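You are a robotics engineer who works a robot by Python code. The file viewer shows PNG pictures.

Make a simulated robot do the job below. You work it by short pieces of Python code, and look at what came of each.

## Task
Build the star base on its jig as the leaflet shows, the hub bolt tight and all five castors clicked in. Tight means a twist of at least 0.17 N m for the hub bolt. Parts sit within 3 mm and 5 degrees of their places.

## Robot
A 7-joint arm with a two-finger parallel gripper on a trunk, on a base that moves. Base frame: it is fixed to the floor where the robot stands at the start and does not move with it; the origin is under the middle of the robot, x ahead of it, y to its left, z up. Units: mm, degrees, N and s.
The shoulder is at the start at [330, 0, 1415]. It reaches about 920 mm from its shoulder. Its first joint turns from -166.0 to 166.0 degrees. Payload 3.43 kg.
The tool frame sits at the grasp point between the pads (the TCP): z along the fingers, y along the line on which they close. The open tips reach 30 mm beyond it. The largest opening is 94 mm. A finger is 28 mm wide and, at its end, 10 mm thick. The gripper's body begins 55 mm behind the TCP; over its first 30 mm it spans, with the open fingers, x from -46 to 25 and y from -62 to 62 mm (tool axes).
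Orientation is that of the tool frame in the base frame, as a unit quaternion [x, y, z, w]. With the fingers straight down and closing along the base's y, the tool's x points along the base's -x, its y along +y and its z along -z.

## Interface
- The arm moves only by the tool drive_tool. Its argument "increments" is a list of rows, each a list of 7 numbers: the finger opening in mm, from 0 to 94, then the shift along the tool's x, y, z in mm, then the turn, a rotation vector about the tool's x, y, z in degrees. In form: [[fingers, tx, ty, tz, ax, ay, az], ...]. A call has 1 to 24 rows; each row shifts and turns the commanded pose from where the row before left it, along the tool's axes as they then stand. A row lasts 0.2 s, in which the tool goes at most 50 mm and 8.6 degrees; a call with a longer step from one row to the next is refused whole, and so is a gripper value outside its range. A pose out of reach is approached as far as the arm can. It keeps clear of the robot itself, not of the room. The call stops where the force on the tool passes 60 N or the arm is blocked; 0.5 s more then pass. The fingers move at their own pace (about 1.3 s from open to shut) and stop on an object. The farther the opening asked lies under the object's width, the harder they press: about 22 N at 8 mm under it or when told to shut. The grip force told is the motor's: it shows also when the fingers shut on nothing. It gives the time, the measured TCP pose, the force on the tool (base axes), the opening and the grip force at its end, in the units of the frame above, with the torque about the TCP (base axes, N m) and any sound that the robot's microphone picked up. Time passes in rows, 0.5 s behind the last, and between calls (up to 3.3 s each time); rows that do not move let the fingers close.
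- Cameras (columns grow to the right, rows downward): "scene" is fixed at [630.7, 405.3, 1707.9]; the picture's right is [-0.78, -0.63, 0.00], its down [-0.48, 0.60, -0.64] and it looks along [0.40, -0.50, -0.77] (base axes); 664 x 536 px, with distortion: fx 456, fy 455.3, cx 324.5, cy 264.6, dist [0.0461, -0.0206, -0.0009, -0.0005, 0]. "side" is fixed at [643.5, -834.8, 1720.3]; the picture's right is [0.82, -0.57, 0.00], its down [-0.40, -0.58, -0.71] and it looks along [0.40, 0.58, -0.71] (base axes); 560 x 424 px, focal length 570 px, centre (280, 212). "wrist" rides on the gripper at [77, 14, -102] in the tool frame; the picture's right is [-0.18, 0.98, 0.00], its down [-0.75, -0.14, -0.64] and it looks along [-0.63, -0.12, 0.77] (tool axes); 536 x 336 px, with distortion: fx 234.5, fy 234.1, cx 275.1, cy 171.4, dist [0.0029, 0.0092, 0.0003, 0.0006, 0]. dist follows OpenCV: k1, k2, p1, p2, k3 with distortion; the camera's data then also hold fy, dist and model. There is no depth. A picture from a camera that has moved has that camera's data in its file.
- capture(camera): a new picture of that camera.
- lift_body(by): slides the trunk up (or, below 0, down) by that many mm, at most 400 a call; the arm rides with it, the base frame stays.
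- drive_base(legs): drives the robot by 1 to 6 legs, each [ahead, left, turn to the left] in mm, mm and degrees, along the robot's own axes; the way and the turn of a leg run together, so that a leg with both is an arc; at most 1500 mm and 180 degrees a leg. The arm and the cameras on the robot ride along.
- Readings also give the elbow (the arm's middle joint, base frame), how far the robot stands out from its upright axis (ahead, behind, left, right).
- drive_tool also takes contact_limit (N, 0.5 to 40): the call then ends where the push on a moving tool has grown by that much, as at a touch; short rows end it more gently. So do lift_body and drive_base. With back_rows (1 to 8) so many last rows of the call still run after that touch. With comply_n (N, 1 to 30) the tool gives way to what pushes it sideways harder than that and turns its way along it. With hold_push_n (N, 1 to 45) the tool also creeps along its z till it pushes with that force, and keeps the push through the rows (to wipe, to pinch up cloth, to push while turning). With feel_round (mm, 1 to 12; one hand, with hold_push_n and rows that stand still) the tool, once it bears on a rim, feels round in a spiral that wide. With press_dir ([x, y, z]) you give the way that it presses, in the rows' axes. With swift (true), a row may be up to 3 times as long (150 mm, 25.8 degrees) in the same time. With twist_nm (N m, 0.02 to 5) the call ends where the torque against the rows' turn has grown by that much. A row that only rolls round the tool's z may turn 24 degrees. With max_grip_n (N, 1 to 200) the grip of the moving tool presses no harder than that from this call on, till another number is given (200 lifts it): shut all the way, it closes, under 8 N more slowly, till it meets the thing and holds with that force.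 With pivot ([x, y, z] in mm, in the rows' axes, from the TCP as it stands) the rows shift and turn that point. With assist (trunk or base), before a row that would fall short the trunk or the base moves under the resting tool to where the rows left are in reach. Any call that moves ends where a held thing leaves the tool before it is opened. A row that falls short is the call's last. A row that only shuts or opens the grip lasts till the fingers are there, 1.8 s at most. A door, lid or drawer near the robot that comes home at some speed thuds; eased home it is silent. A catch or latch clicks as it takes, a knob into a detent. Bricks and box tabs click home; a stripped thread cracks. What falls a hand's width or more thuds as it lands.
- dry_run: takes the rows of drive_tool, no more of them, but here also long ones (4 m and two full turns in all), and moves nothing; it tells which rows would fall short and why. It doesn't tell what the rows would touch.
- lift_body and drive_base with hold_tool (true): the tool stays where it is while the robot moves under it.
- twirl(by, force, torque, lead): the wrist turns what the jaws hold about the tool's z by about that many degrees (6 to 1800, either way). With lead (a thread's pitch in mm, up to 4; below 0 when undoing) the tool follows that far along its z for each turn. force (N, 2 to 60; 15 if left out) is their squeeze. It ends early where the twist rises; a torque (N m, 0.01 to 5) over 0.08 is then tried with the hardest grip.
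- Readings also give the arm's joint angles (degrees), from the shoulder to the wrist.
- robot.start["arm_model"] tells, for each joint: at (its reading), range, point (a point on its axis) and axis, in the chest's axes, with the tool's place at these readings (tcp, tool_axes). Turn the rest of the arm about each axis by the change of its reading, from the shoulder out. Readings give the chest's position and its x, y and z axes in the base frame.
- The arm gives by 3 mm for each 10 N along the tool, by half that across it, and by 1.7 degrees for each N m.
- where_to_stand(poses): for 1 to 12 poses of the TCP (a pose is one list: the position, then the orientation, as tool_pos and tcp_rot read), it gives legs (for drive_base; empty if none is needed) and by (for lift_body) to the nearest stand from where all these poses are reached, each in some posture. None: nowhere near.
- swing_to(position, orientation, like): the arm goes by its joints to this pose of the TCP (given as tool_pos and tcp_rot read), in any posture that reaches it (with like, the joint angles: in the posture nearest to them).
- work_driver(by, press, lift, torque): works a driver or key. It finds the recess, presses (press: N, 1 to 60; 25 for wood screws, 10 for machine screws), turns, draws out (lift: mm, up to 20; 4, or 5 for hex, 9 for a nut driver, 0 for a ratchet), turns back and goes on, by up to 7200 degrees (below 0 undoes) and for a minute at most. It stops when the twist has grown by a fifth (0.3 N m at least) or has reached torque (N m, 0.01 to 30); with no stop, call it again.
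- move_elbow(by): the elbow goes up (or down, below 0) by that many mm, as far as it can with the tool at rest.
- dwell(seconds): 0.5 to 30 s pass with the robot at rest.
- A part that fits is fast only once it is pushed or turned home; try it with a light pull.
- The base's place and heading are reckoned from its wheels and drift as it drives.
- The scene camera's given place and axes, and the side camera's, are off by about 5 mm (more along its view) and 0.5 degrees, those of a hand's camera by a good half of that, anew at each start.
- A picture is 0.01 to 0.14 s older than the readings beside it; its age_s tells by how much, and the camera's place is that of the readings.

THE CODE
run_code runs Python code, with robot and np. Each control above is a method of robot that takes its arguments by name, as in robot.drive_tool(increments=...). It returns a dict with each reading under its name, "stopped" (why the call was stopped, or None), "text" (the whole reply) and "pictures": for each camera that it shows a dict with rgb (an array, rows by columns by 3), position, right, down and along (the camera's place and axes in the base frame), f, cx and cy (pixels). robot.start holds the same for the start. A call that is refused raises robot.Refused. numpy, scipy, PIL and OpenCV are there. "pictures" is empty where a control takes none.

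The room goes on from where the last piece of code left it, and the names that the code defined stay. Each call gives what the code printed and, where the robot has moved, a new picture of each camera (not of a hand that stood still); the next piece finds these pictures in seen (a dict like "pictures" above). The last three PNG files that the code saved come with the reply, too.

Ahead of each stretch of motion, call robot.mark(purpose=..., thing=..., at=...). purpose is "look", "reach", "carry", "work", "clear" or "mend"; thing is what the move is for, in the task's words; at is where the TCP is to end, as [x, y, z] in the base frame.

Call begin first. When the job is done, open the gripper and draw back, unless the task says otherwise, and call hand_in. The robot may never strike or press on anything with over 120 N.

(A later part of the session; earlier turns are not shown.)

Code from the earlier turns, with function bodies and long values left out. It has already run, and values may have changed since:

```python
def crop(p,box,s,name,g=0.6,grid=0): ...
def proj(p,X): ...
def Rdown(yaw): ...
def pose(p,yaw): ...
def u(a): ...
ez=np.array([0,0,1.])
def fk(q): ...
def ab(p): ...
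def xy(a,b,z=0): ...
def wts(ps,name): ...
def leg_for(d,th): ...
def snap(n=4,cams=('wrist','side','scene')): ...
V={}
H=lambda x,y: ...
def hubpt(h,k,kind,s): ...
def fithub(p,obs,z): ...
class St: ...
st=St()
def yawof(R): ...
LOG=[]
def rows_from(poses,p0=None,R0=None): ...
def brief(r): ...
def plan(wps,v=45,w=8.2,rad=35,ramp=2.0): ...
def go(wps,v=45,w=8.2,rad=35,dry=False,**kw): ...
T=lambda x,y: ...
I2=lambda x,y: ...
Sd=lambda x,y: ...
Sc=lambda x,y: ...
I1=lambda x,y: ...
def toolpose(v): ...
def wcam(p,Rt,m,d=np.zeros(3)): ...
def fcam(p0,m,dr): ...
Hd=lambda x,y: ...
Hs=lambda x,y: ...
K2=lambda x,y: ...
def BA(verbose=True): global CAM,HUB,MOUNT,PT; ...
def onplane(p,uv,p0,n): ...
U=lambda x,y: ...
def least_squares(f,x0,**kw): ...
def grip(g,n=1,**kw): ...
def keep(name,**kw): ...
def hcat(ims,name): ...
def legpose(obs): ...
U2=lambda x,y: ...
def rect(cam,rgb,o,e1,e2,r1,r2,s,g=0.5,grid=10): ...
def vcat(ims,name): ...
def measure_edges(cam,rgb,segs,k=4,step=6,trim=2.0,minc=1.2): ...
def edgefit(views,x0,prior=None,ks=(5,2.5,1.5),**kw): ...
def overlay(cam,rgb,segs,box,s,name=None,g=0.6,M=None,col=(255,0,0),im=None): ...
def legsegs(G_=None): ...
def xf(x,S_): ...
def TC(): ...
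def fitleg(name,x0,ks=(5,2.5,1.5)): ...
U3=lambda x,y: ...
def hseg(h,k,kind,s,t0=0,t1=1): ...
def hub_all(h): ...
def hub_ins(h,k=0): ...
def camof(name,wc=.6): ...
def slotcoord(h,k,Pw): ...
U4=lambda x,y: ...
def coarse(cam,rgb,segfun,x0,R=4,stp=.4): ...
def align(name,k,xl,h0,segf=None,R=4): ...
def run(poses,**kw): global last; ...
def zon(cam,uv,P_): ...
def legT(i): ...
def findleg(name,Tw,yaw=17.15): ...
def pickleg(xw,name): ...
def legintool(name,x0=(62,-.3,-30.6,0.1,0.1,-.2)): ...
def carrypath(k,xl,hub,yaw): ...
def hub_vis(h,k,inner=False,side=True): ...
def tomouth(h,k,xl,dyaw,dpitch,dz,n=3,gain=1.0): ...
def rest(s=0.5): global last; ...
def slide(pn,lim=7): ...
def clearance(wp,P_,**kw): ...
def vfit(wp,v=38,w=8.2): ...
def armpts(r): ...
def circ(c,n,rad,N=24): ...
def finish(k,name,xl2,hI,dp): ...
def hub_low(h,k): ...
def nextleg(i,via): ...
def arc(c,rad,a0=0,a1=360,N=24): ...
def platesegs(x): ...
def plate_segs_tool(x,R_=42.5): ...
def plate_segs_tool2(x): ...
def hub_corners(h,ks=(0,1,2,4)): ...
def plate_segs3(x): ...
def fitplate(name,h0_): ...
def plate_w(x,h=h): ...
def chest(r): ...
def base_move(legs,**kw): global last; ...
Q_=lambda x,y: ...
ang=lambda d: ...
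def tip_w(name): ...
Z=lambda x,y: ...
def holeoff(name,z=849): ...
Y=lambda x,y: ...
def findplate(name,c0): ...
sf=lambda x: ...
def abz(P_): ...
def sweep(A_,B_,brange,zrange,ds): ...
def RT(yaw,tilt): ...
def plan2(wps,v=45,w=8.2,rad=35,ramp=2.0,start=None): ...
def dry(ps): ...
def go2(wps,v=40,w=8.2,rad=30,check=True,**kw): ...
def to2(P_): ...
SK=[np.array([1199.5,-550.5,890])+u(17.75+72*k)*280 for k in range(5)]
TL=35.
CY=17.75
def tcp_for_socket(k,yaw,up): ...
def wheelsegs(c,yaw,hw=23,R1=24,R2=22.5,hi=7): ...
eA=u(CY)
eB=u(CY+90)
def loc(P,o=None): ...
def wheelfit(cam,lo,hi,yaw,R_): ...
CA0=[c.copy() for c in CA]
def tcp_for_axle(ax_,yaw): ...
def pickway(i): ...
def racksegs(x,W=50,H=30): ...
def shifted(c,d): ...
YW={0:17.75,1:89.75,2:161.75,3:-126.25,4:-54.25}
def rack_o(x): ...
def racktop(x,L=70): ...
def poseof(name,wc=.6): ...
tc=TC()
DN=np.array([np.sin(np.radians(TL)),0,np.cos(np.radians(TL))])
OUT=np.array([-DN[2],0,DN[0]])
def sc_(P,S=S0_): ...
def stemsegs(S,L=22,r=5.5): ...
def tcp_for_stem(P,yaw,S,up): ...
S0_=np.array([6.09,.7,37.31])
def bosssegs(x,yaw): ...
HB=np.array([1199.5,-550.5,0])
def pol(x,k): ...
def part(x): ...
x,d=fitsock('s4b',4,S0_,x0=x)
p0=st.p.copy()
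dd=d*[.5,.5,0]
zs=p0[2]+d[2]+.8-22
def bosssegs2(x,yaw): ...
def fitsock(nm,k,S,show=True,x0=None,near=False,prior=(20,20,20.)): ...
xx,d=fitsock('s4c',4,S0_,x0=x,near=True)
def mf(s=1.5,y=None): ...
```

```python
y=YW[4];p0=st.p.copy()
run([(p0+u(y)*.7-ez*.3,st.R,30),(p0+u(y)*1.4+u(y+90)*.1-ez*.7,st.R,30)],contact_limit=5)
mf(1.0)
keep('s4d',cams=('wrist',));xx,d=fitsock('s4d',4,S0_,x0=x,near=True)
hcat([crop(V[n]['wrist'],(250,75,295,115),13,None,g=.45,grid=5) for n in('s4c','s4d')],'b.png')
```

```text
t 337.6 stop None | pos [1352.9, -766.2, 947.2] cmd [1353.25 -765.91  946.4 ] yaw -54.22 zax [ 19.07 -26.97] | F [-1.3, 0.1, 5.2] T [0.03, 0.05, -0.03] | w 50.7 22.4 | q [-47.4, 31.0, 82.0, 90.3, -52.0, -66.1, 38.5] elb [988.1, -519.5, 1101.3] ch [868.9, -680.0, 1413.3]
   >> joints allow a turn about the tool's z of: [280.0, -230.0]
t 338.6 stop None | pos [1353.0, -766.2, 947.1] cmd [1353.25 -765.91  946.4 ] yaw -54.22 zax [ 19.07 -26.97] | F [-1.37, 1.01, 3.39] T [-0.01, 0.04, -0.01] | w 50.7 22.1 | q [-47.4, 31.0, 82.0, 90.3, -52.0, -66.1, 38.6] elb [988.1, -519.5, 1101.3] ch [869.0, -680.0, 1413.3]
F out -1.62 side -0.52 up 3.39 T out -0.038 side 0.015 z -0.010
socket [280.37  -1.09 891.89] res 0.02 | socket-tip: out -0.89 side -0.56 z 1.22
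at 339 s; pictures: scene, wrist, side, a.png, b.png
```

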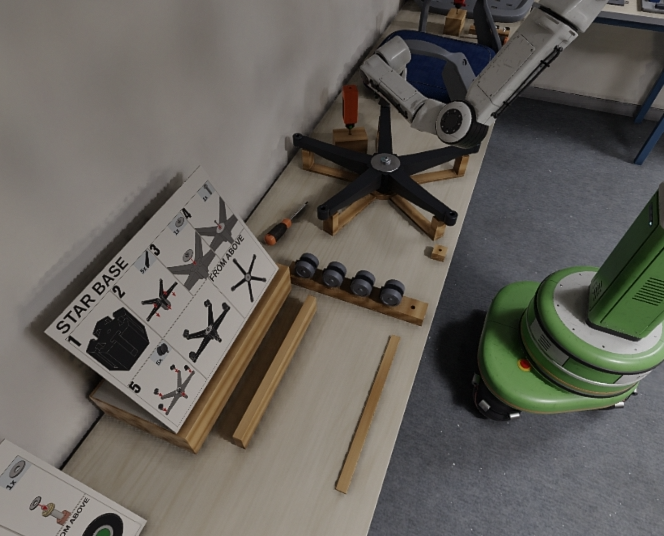

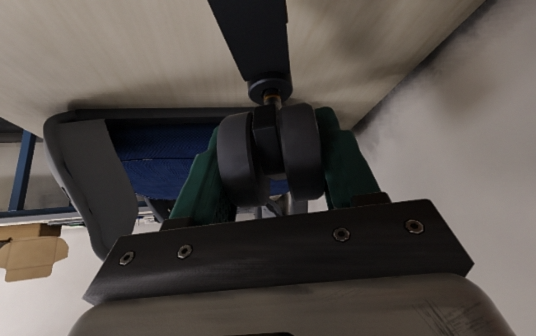

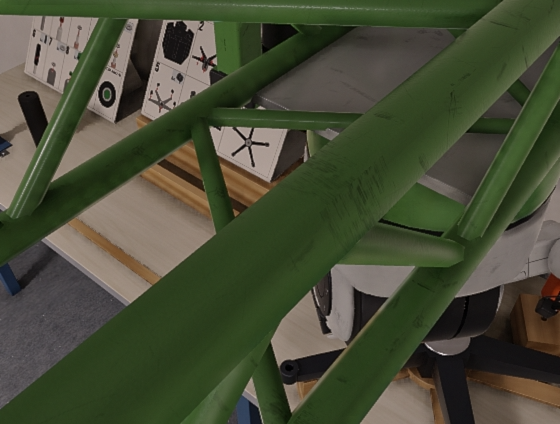

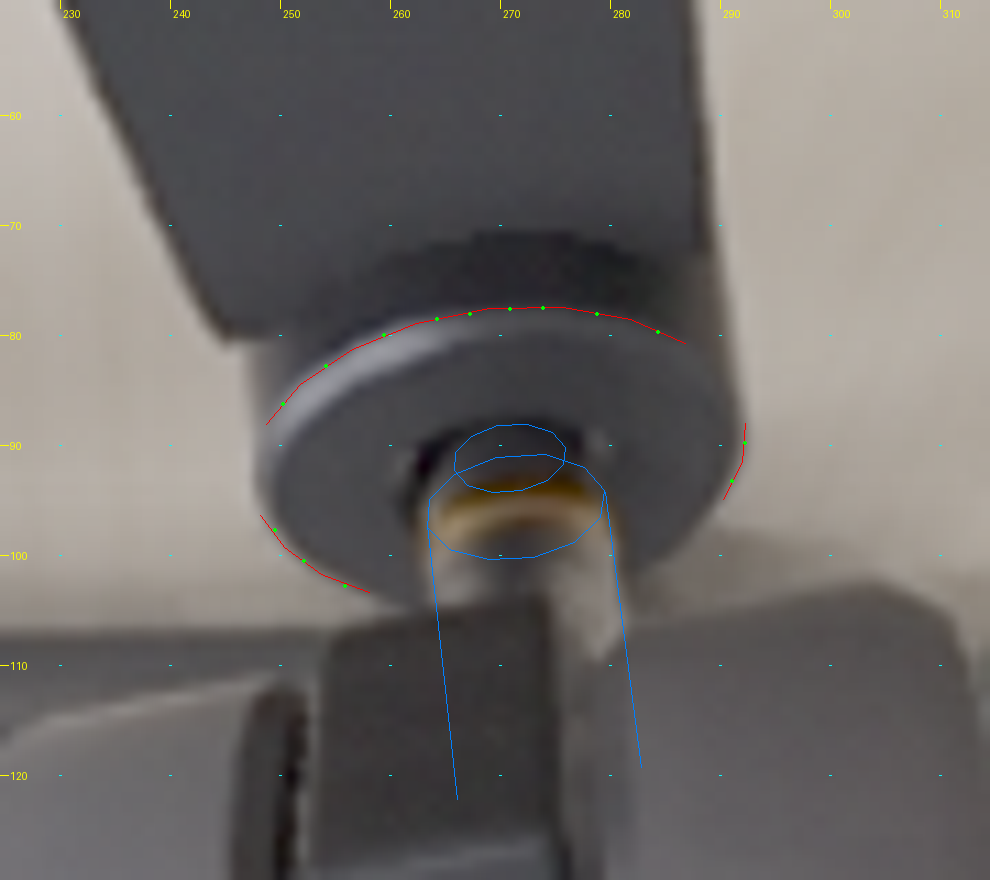

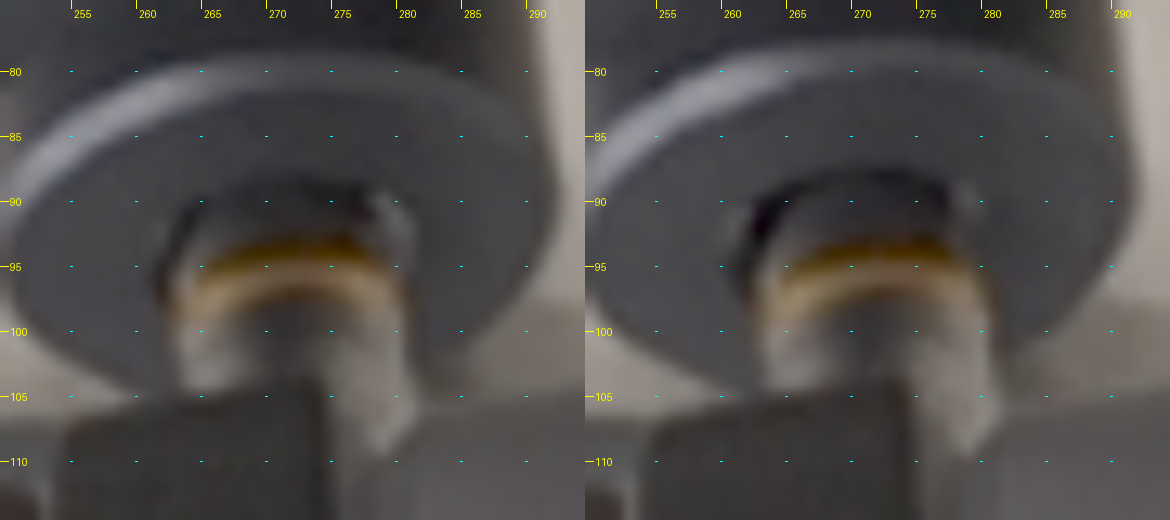

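```python
p0=st.p.copy()
run([(p0+u(y)*a-u(y+90)*b-ez*c_,st.R,30) for a,b,c_ in((.6,.45,0),(1.2,.6,.1),(1.8,.6,.3))],contact_limit=5)
mf(1.0)
keep('s4e',cams=('wrist',));xx,d=fitsock('s4e',4,S0_,x0=x,near=True)
hcat([crop(V[n]['wrist'],(250,75,295,115),13,None,g=.45,grid=5) for n in('s4d','s4e')],'b.png')
```

```text
t 339.7 stop None | pos [1353.8, -767.7, 945.3] cmd [1353.81 -767.72  946.1 ] yaw -54.22 zax [ 19.07 -26.97] | F [-0.2, 0.1, -0.6] T [0.02, -0.02, -0.02] | w 50.7 22.1 | q [-47.1, 30.9, 81.9, 90.0, -51.8, -65.8, 38.5] elb [987.7, -521.5, 1096.6] ch [869.2, -680.0, 1413.2]
   >> joints allow a turn about the tool's z of: [280.0, -230.0]
t 340.7 stop None | pos [1353.8, -767.6, 945.4] cmd [1353.81 -767.72  946.1 ] yaw -54.22 zax [ 19.07 -26.97] | F [-0.24, 0.03, -0.65] T [-0.01, 0.02, -0.03] | w 50.7 22.0 | q [-47.1, 30.9, 81.9, 90.0, -51.8, -65.8, 38.5] elb [987.7, -521.5, 1096.6] ch [869.2, -680.0, 1413.2]
F out -0.16 side -0.18 up -0.65 T out -0.022 side 0.004 z -0.030
socket [279.99  -1.36 893.01] res 0.06 | socket-tip: out -2.92 side -0.03 z 3.07
at 341 s; pictures: scene, wrist, side, a.png, b.png
```

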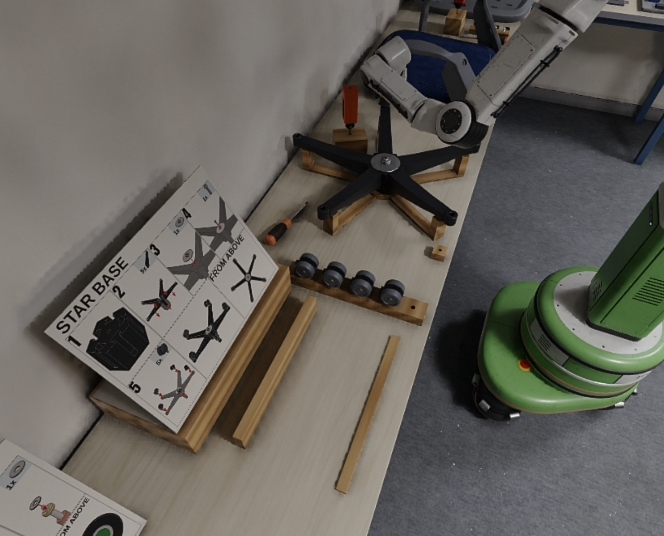

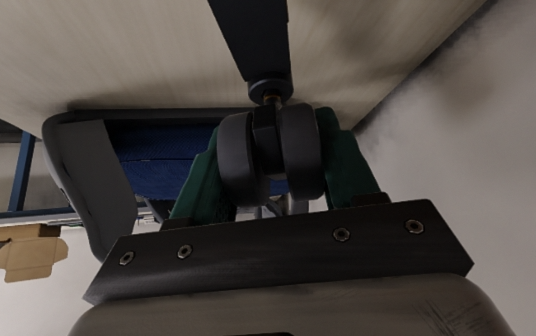

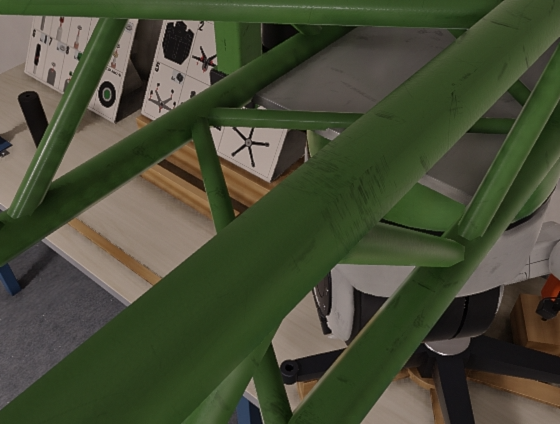

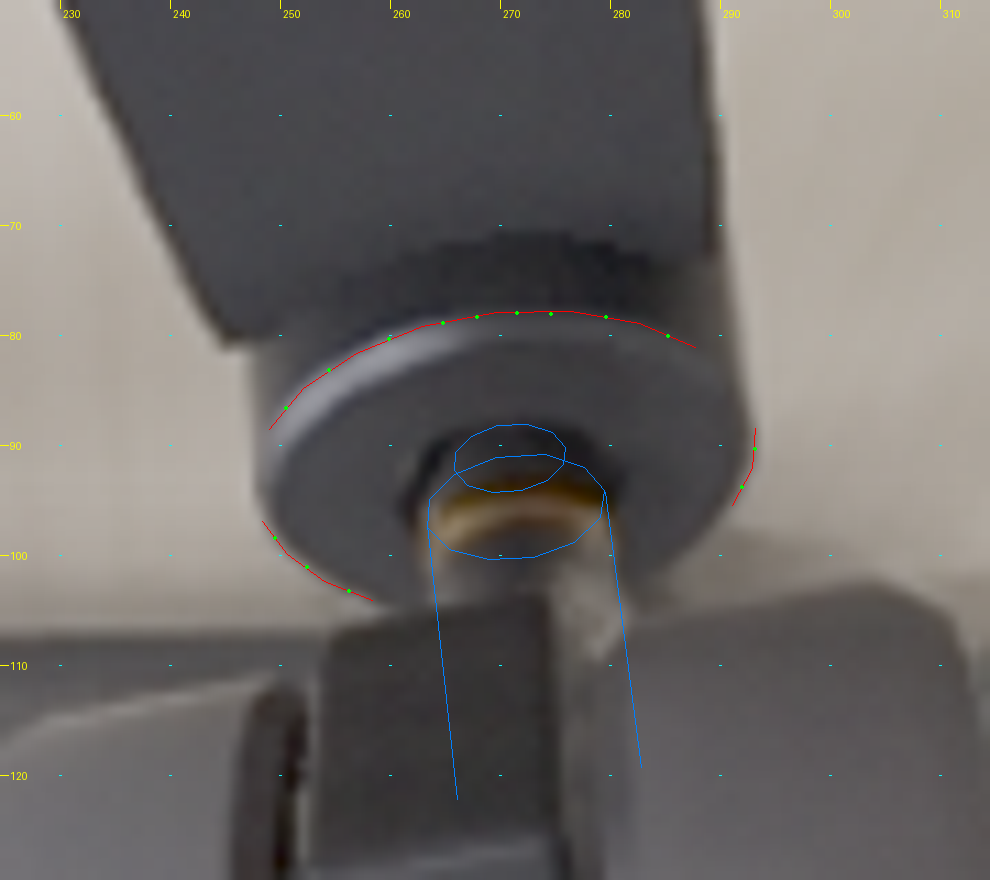

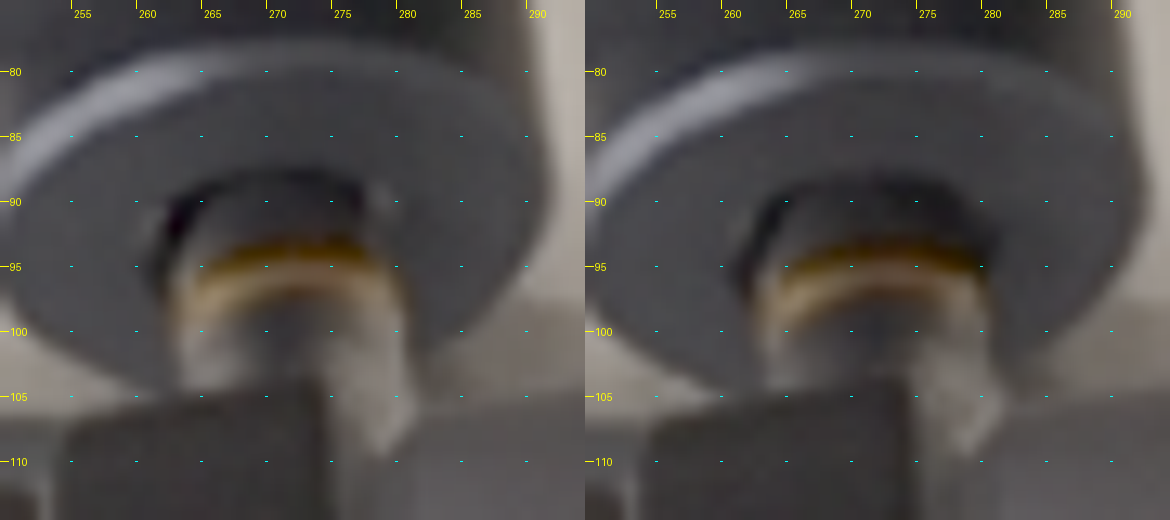

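```python
p0=st.p.copy()
robot.mark(purpose='work',thing='first castor',at=[round(p0[0]),round(p0[1]),925])
run([(p0-ez*z,st.R,30) for z in(3,6,9,12,14,16,18,20,22,24)],contact_limit=10)
mf(.6)
keep('s4f',cams=('wrist',));crop(V['s4f']['wrist'],(200,50,350,220),6,'a.png',g=.45,grid=10)
```

```text
t 343.0 stop None | pos [1353.6, -768.4, 925.7] cmd [1353.81 -767.72  922.1 ] yaw -54.18 zax [ 19.04 -26.82] | F [1.6, -3.1, 7.3] T [0.14, 0.22, 0.08] | w 50.7 22.1 | q [-46.8, 29.7, 82.2, 87.0, -51.6, -63.6, 40.7] elb [987.2, -528.4, 1092.1] ch [869.1, -680.3, 1413.5]
   >> joints allow a turn about the tool's z of: [160.0, -230.0]
   >> heard: snap
t 343.6 stop None | pos [1353.6, -768.4, 925.7] cmd [1353.81 -767.72  922.1 ] yaw -54.18 zax [ 19.04 -26.82] | F [1.64, -2.78, 7.76] T [0.1, 0.15, 0.03] | w 50.7 21.3 | q [-46.8, 29.7, 82.2, 87.0, -51.6, -63.6, 40.7] elb [987.2, -528.4, 1092.1] ch [869.0, -680.2, 1413.3]
F out 3.21 side -0.29 up 7.76 T out -0.063 side 0.169 z 0.030
at 344 s; pictures: scene, wrist, side, a.png
```

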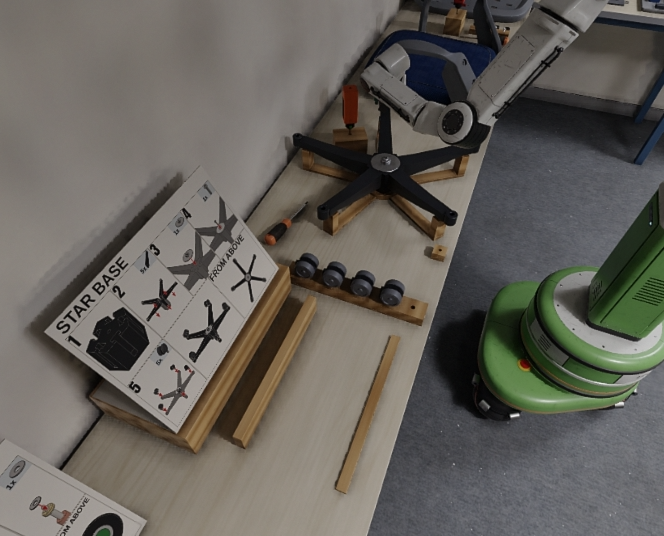

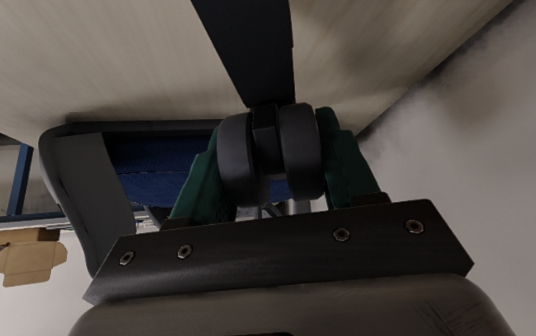

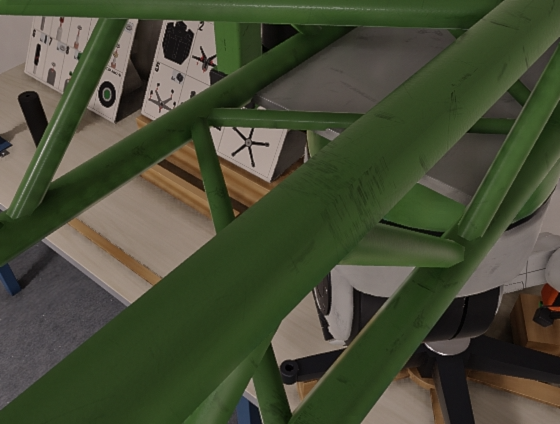

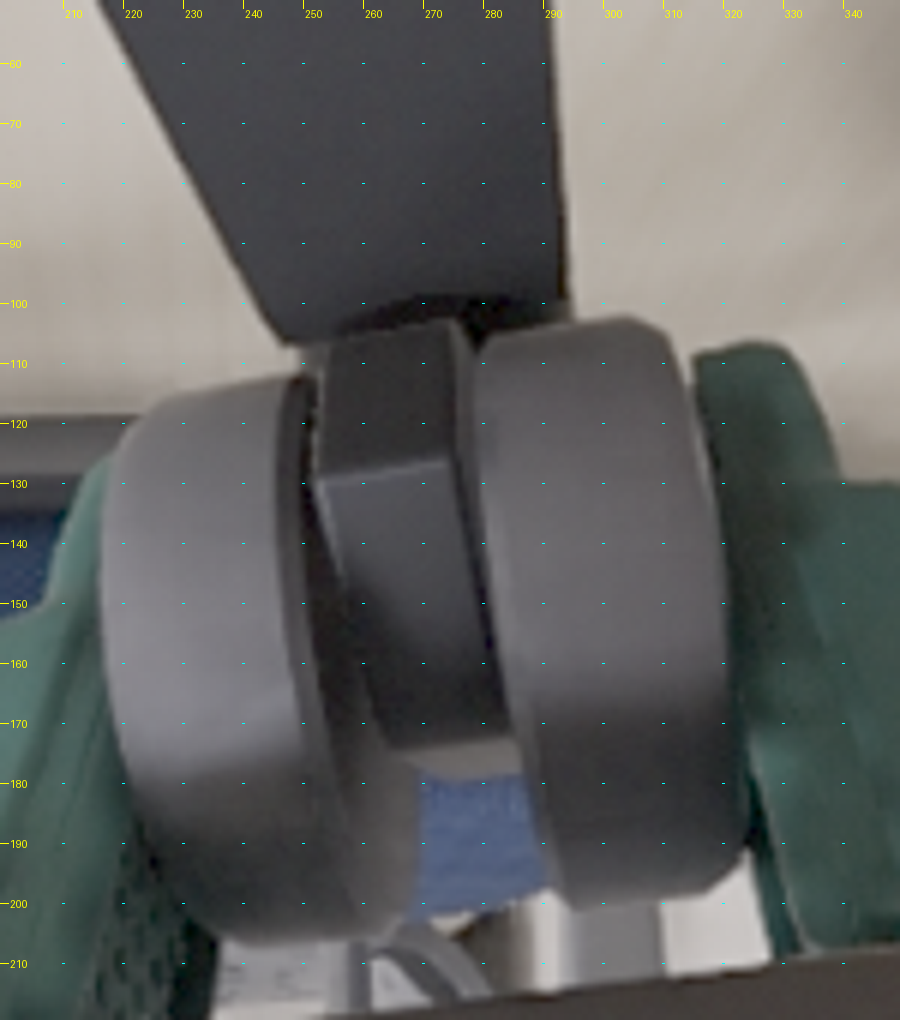

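```python
p0=st.p.copy()
run([(p0+ez*z,st.R,30) for z in(3,5,6)]+[(p0+ez*6,st.R,30)]*2)
```

```text
t 344.7 stop None | pos [1353.6, -769.3, 927.3] cmd [1353.81 -767.72  928.1 ] yaw -54.12 zax [ 18.77 -26.71] | F [2.2, -3.77, -0.61] T [0.09, 0.13, 0.12] | w 50.7 21.3 | q [-46.6, 29.9, 82.0, 87.3, -51.5, -64.0, 40.2] elb [989.2, -527.5, 1096.8] ch [869.3, -680.2, 1413.2]
   >> joints allow a turn about the tool's z of: [160.0, -230.0]
at 345 s; pictures: scene, wrist, side
```

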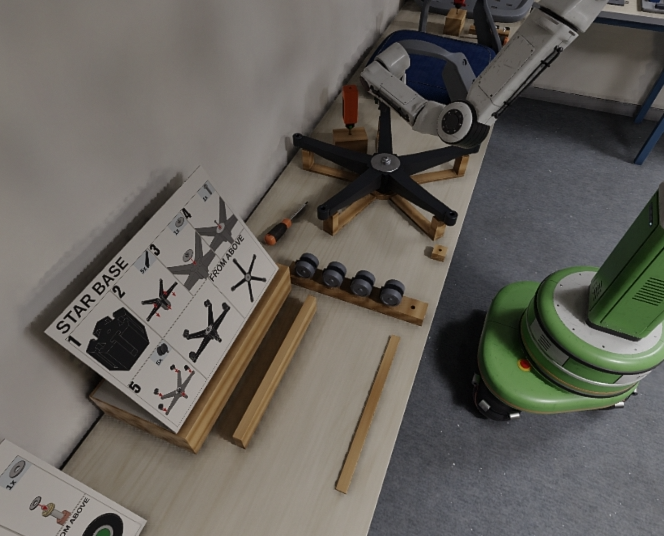

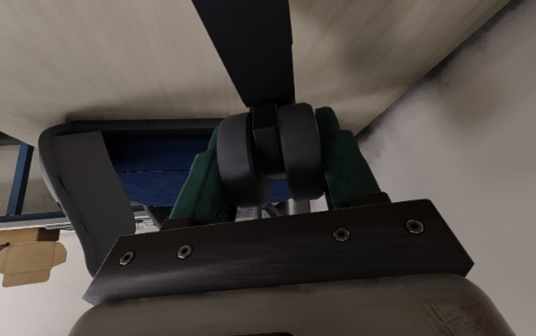

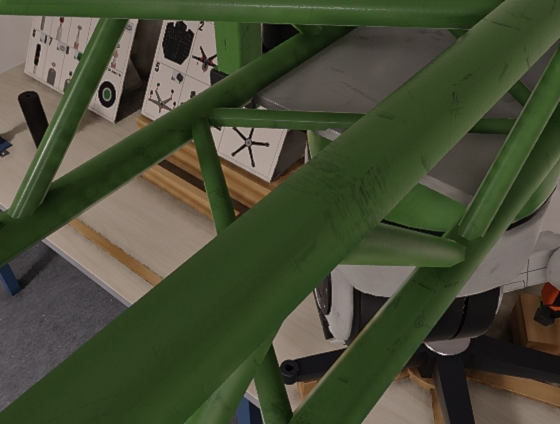

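```python
run([(p0+ez*8.5+u(y)*.8,st.R,30)]*4)
keep('s4p',cams=('wrist',))
hcat([crop(V[n]['wrist'],(225,70,315,130),6.5,None,g=.45,grid=10) for n in('s4f','s4p')],'b.png')
```

```text
t 345.6 stop None | pos [1354.5, -769.1, 929.7] cmd [1354.28 -768.37  930.6 ] yaw -54.04 zax [ 19.1  -26.94] | F [1.73, -1.76, -3.54] T [-0.08, -0.01, 0.04] | w 50.5 22.2 | q [-46.9, 29.8, 82.0, 87.6, -51.7, -64.0, 40.5] elb [989.1, -529.7, 1093.8] ch [869.3, -680.0, 1413.2]
   >> joints allow a turn about the tool's z of: [160.0, -230.0]
at 346 s; pictures: scene, wrist, side, b.png
```

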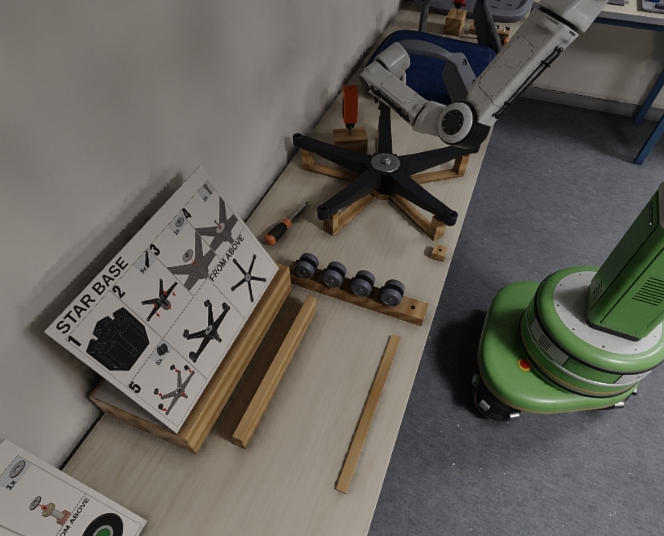

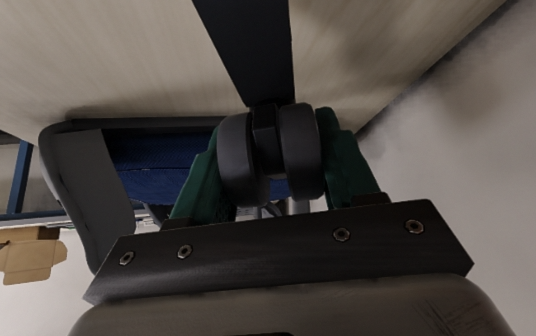

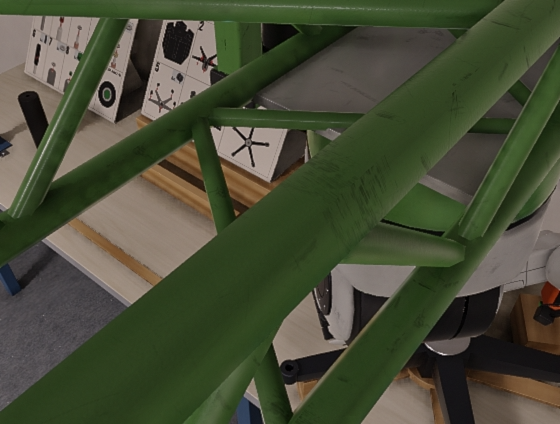

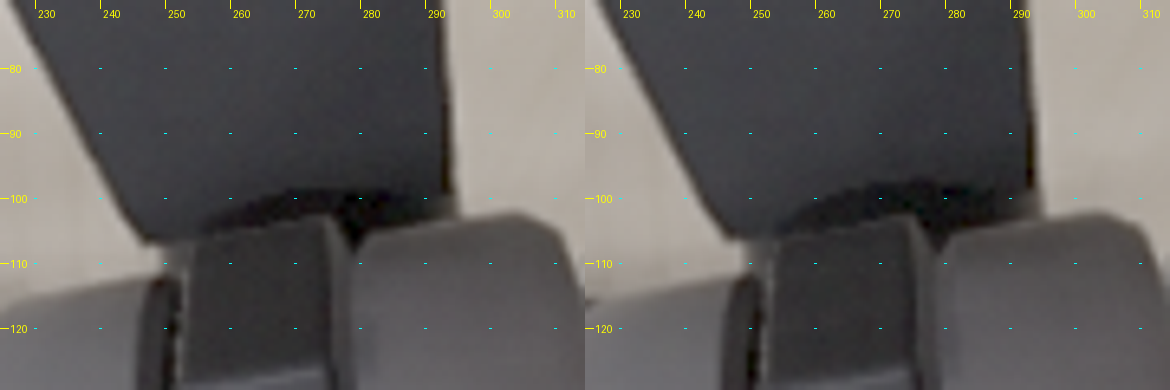

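```python
for p_,R_,r_ in LOG:
    if 'heard' in r_['text']: print(r_['t'],[l for l in r_['text'].split('\n') if 'heard' in l],r_['ft_force'])
pz=p0+u(y)*1.3
run([(pz+ez*z,st.R,30) for z in(5,2,0,-1.5,-3,-4,-4,-4)],contact_limit=26)
keep('s4q',cams=('wrist',))
hcat([crop(V[n]['wrist'],(225,70,315,210),6.5,None,g=.45,grid=10) for n in('s4f','s4q')],'b.png')
```

```text
343.0 ['heard: snap'] [1.6, -3.1, 7.3]
t 347.4 stop None | pos [1354.5, -769.1, 926.0] cmd [1354.57 -768.78  918.1 ] yaw -54.10 zax [ 18.83 -26.59] | F [-0.65, -3.35, 16.38] T [0.26, 0.28, 0.09] | w 50.5 22.2 | q [-46.2, 29.9, 81.7, 86.7, -51.5, -63.7, 40.4] elb [987.0, -527.7, 1096.5] ch [868.5, -680.1, 1414.5]
   >> joints allow a turn about the tool's z of: [280.0, -230.0]
at 347 s; pictures: scene, wrist, side, b.png
```

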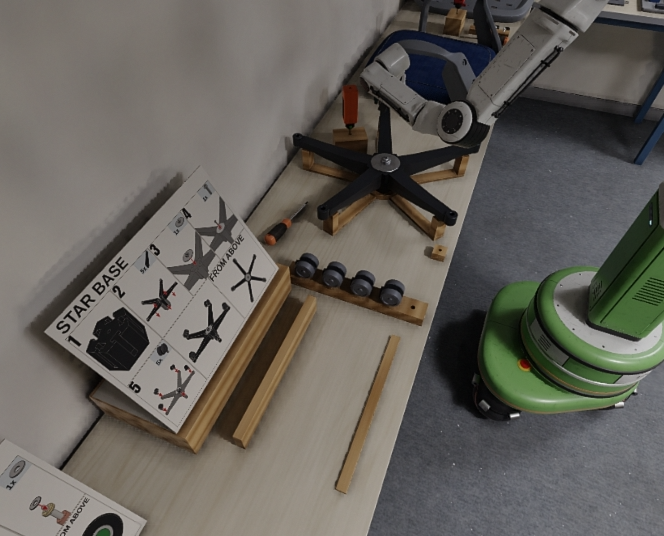

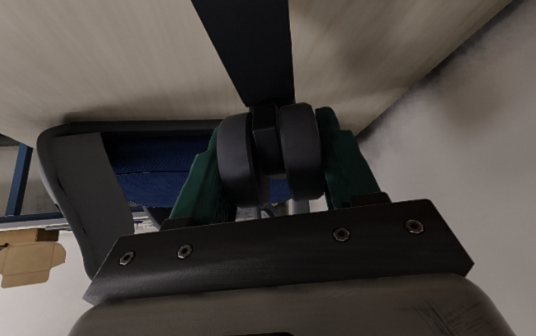

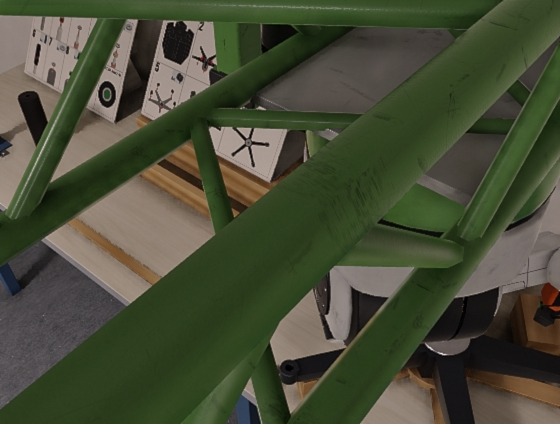

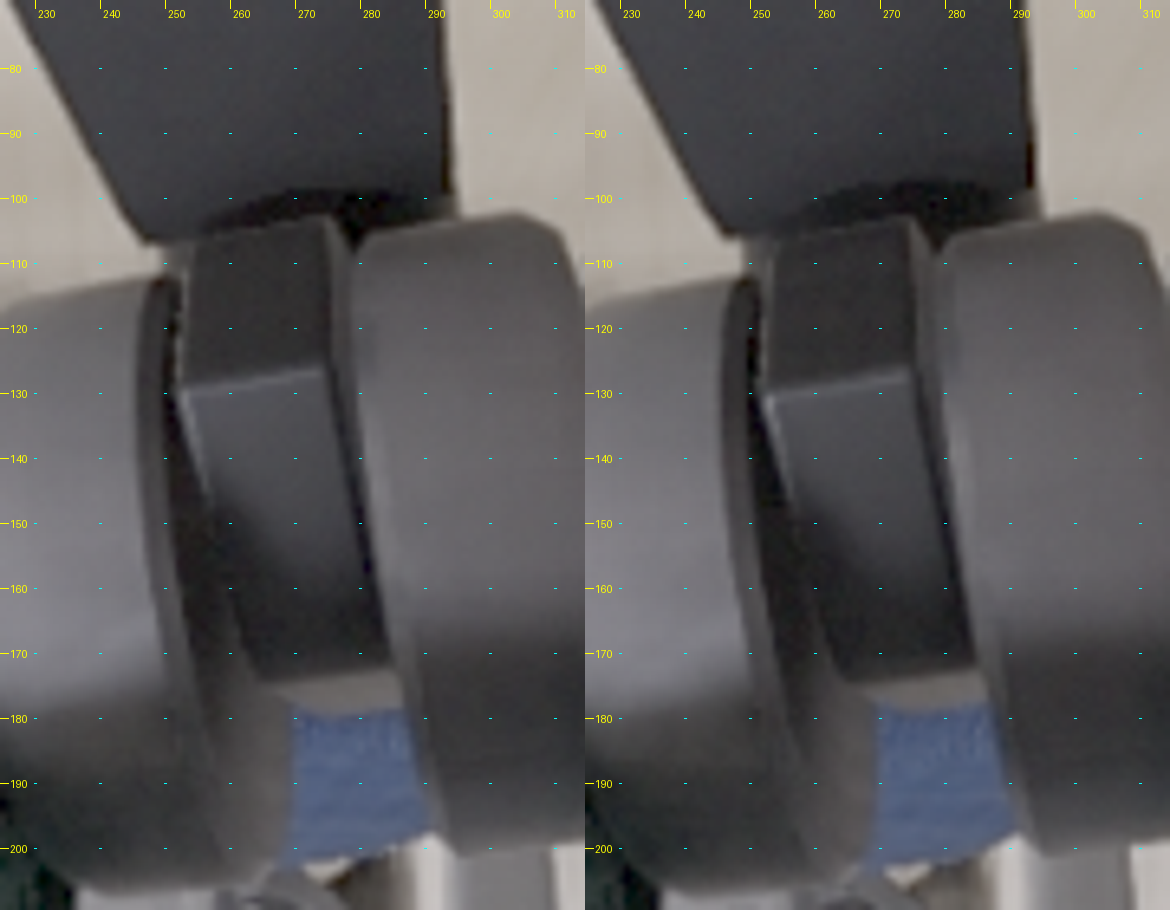

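```python
CA=[c_+eA*5.3+eB*.7+ez*.5 for c_ in CA0]
GOFF=np.array([858.26,-213.51,845.96])+eB*.7-CA[0]
dzp=RT(CY,TL).apply([0,0,1])
def pickway(i): g=CA[i]+GOFF;return g,g-dzp*60
g,hv=pickway(1)
robot.mark(purpose='clear',thing='first castor',at=(st.p+ez*8-st.R.apply([0,0,60])).round(0).tolist())
pr=st.p.copy();pr[2]=925
run([(pr-ez*3,st.R,30),(pr,st.R,30),(pr,st.R,66)])
dz=st.R.apply([0,0,1])
wps=[(pr-dz*95,YW[4],TL,66),(hv-dzp*105+np.array([25,-60,0]),CY,TL,66),(hv,CY,TL,66)]
ps=plan2(wps,44,8.2,45);print(len(ps),dry(ps));print(np.array([p[0] for p in ps]).round(0))
```

```text
t 348.7 stop None | pos [1354.2, -769.0, 927.3] cmd [1354.57 -768.78  925.  ] yaw -54.06 zax [ 19.19 -26.97] | F [0.0, 0.2, 0.4] T [0.0, 0.03, 0.01] | w 65.5 0.1 | q [-46.7, 29.6, 81.8, 87.0, -51.6, -63.6, 40.8] elb [990.5, -530.8, 1093.7] ch [869.0, -679.9, 1414.3]
   >> joints allow a turn about the tool's z of: [160.0, -230.0]
21 every row is in reach
[[1350. -762.  937.]
 [1337. -745.  967.]
 [1316. -720.  995.]
 [1286. -690. 1001.]
 [1256. -660. 1000.]
 [1225. -630.  998.]
 [1194. -600.  997.]
 [1163. -570.  995.]
 [1132. -540.  994.]
 [1101. -510.  992.]
 [1070. -480.  991.]
 [1039. -450.  989.]
 [1008. -420.  988.]
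 [ 977. -390.  986.]
 [ 946. -360.  985.]
 [ 915. -330.  984.]
 [ 884. -299.  981.]
 [ 872. -264.  962.]
 [ 881. -235.  932.]
 [ 891. -211.  906.]
 [ 895. -201.  895.]]
at 349 s; pictures: scene, wrist, side
```

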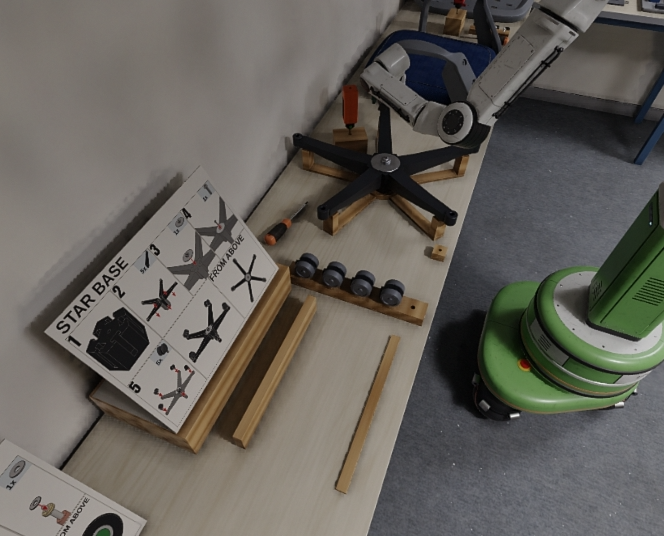

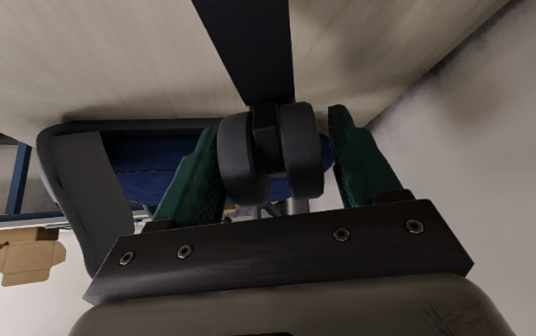

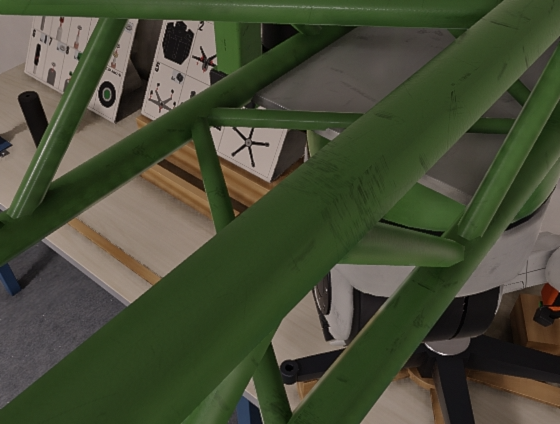

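```python
robot.mark(purpose='reach',thing='second castor',at=g.round(0).tolist())
go2(wps,44,8.2,45)
keep('c1h',cams=('wrist','scene'))
def wsegs(c,cpos,e,up=ez):
    n=np.cross(up,e);d=c-cpos;d=d-n*(d@n);D=np.linalg.norm(d);d/=D;t=np.cross(n,d);s=25/D;co=np.sqrt(1-s*s);sg=[]
    for sn in(-1,1):
        P_=c+25*(-s*d+sn*co*t)
        sg+=[(P_+n*a,P_+n*b) for a,b in((-19,-9),(9,19))]
    for sy in(-1,1):
        Pp=[c+n*sy*22.7+22.7*(-np.cos(a)*d+np.sin(a)*t) for a in np.radians(np.linspace(-50,50,7))]
        sg+=[(Pp[i],Pp[i+1]) for i in range(6)]
    return sg
def fitwheel(nm,i,zprior=.7,show=True,ks=(6,3,1.5,1)):
    c_=camof(nm);rg_=V[nm]['wrist']['rgb'];f_=lambda x:CA[i]+eA*x[0]+eB*x[1]+ez*x[2]
    sf_=lambda x:wsegs(f_(x),c_['position'],eA)
    x,m,sd,Ms=edgefit([(c_,rg_,sf_)],[0,0,0],prior=np.array([10,10,zprior]),ks=ks,step=4,trim=.3)
    p,R=poseof(nm);a_=R.inv().apply(f_(x)-p)
    print(nm,'axle offset',x,'res %.2f'%m,sd,'in tool (out,y,down)',np.array([a_@OUT,a_[1],a_@DN]))
    if show:
        q=proj(c_,[f_(x)])[0].astype(int);overlay(c_,rg_,sf_(x),(q[0]-70,max(0,q[1]-90),q[0]+70,q[1]+60),6,'a.png',g=.5,M=Ms[0])
    return x,a_
for nm in('c0h','c0g','c0c'): fitwheel(nm,0,10,False)
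fitwheel('c1h',1,10);
```

```text
t 353.5 stop None | pos [894.9, -202.9, 894.3] cmd [ 895.03 -201.15  895.11] yaw 17.88 zax [31.37  9.65] | F [0.3, -0.6, 0.0] T [0.0, 0.0, -0.01] | w 65.5 0.1 | q [-134.2, 52.6, 106.8, 72.2, -91.9, -47.0, 68.0] elb [635.4, -506.7, 1179.5] ch [868.0, -680.3, 1412.9]
   >> joints allow a turn about the tool's z of: [100.0, -240.0]
c0h axle offset [-0.86  0.08  1.01] res 0.13 [0.18 0.04 0.12] in tool (out,y,down) [32.63  0.81 52.01]
c0g axle offset [-0.89  0.29  2.08] res 0.12 [0.07 0.02 0.04] in tool (out,y,down) [-3.84  0.92  3.22]
c0c axle offset [-0.79 -0.36  2.14] res 0.19 [0.08 0.02 0.04] in tool (out,y,down) [-3.76  0.2   3.13]
c1h axle offset [-1.11  0.31  1.76] res 0.08 [0.17 0.04 0.11] in tool (out,y,down) [29.71  1.05 52.92]
at 354 s; pictures: scene, wrist, side, a.png
```

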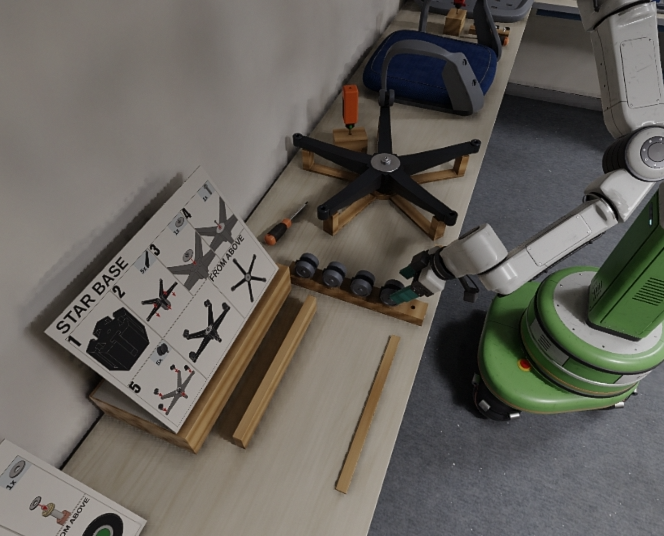

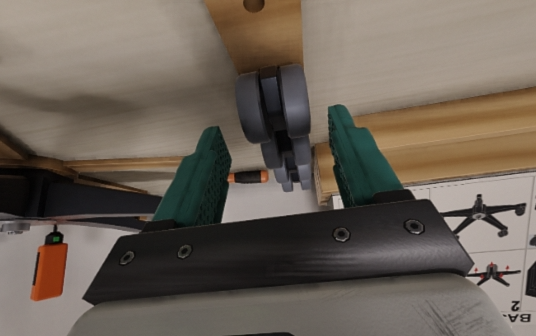

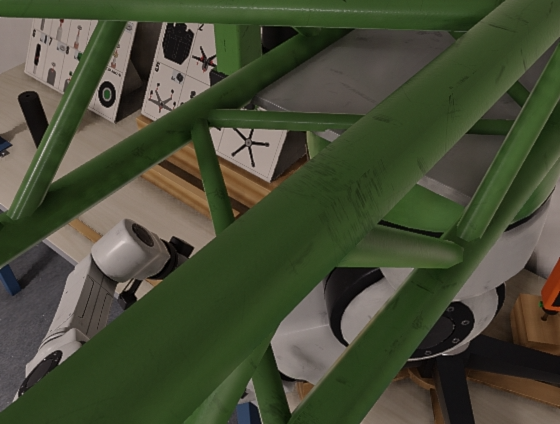

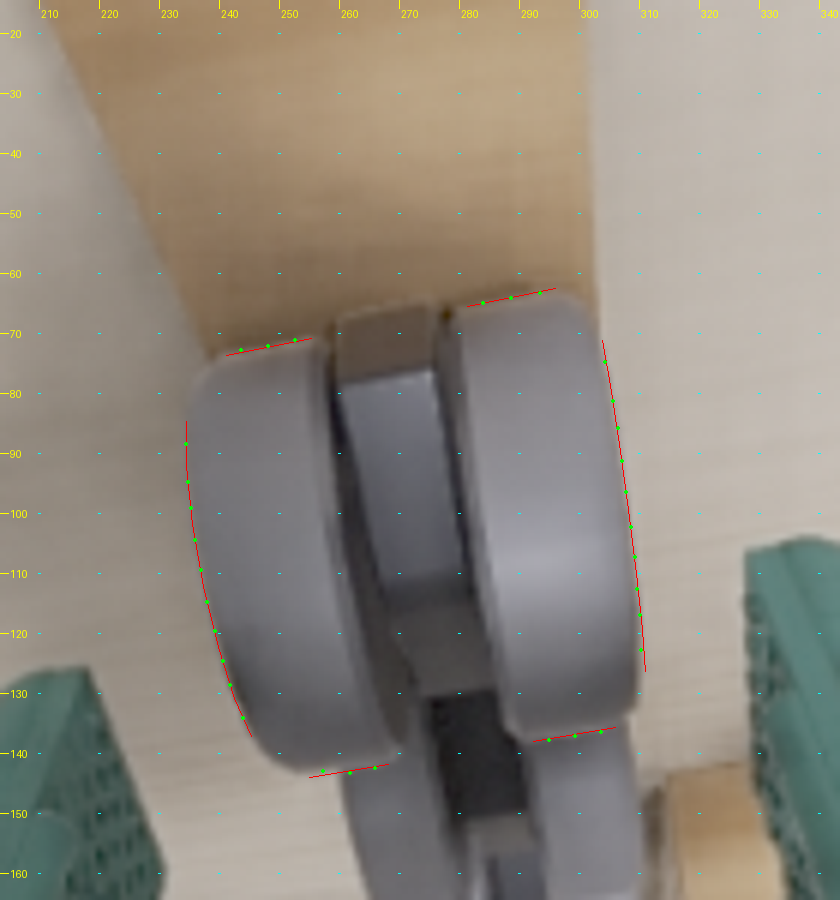

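```python
ps=plan2([(g+ez*.5,CY,TL,62)],20)
run(ps+[(ps[-1][0],ps[-1][1],30)])
keep('c1c',cams=('wrist',));_,A1=fitwheel('c1c',1,10);_,A0=fitwheel('c0c',0,10,False)
```

```text
t 355.8 stop None | pos [927.8, -191.1, 844.1] cmd [ 927.81 -190.66  846.46] yaw 17.88 zax [31.37  9.65] | F [0.7, 0.2, -0.2] T [0.02, -0.02, -0.02] | w 50.7 21.8 | q [-126.6, 46.7, 103.4, 61.4, -92.4, -44.2, 73.2] elb [677.7, -491.5, 1154.6] ch [868.0, -680.3, 1412.9]
   >> joints allow a turn about the tool's z of: [90.0, -250.0]
c1c axle offset [-0.72 -0.18  1.63] res 0.19 [0.08 0.02 0.04] in tool (out,y,down) [-4.25  0.16  3.84]
c0c axle offset [-0.79 -0.36  2.14] res 0.19 [0.08 0.02 0.04] in tool (out,y,down) [-3.76  0.2   3.13]
at 356 s; pictures: scene, wrist, side, a.png
```

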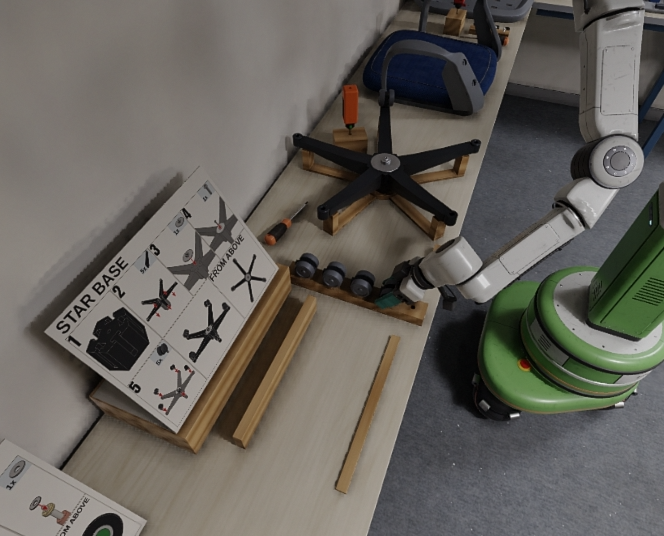

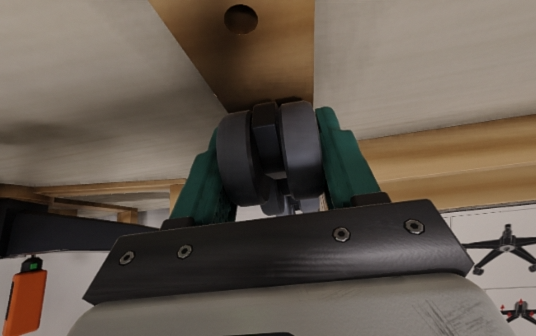

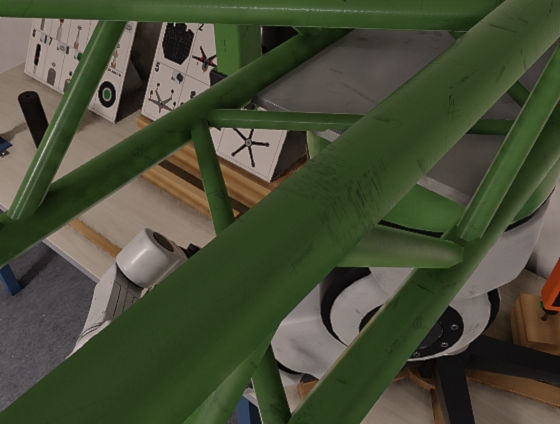

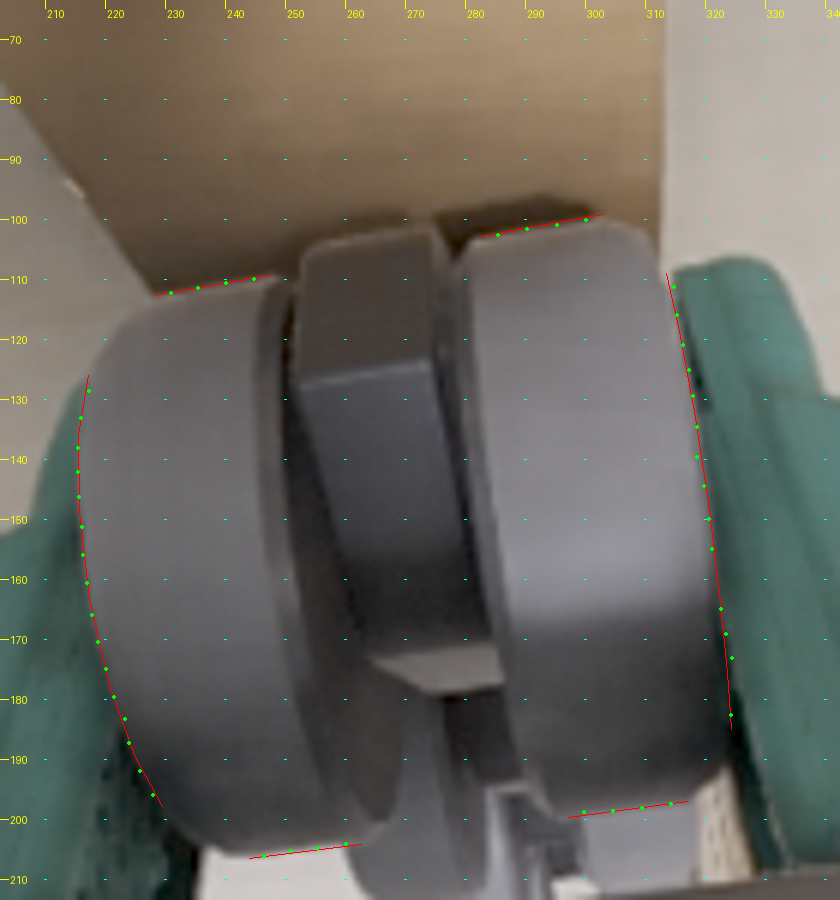

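```python
S1=S0_+A1-A0
def hover(k,S,rad=266.8,side=-.7,up=11):
    dS=S-S0_
    return HB+u(YW[k])*(rad-dS@OUT)+u(YW[k]+90)*side+ez*(947.1+dS@DN+up)
def carry_ps(k,S,mid,v=44,**kw):
    tg=hover(k,S,**kw);p0=st.p.copy()
    lift=[(p0+ez*z,st.R,30) for z in(4,14,32)]
    wps=mid+[(tg,YW[k],TL,30)]
    ps=plan2(wps,v,8.4,45,ramp=1.2,start=[*lift[-1][0],st.yaw,TL,30])
    return lift+ps,tg
tg=hover(3,S1)
ps,tg=carry_ps(3,S1,[(st.p+np.array([8,-45,125]),CY-22,TL,30),(tg+np.array([-8,45,35]),YW[3]+12,TL,30)])
print(len(ps),dry(ps));print(np.array([p[0] for p in ps]).round(0))
```

```text
22 every row is in reach
[[ 928. -191.  850.]
 [ 928. -191.  860.]
 [ 928. -191.  878.]
 [ 929. -199.  896.]
 [ 932. -215.  930.]
 [ 936. -236.  957.]
 [ 941. -263.  971.]
 [ 948. -298.  974.]
 [ 955. -333.  976.]
 [ 962. -368.  978.]
 [ 969. -403.  979.]
 [ 976. -439.  981.]
 [ 983. -474.  982.]
 [ 991. -509.  984.]
 [ 998. -544.  986.]
 [1005. -579.  987.]
 [1012. -615.  989.]
 [1019. -650.  991.]
 [1026. -685.  992.]
 [1032. -719.  988.]
 [1038. -750.  971.]
 [1041. -766.  959.]]
at 356 s; pictures: scene, wrist, side
```

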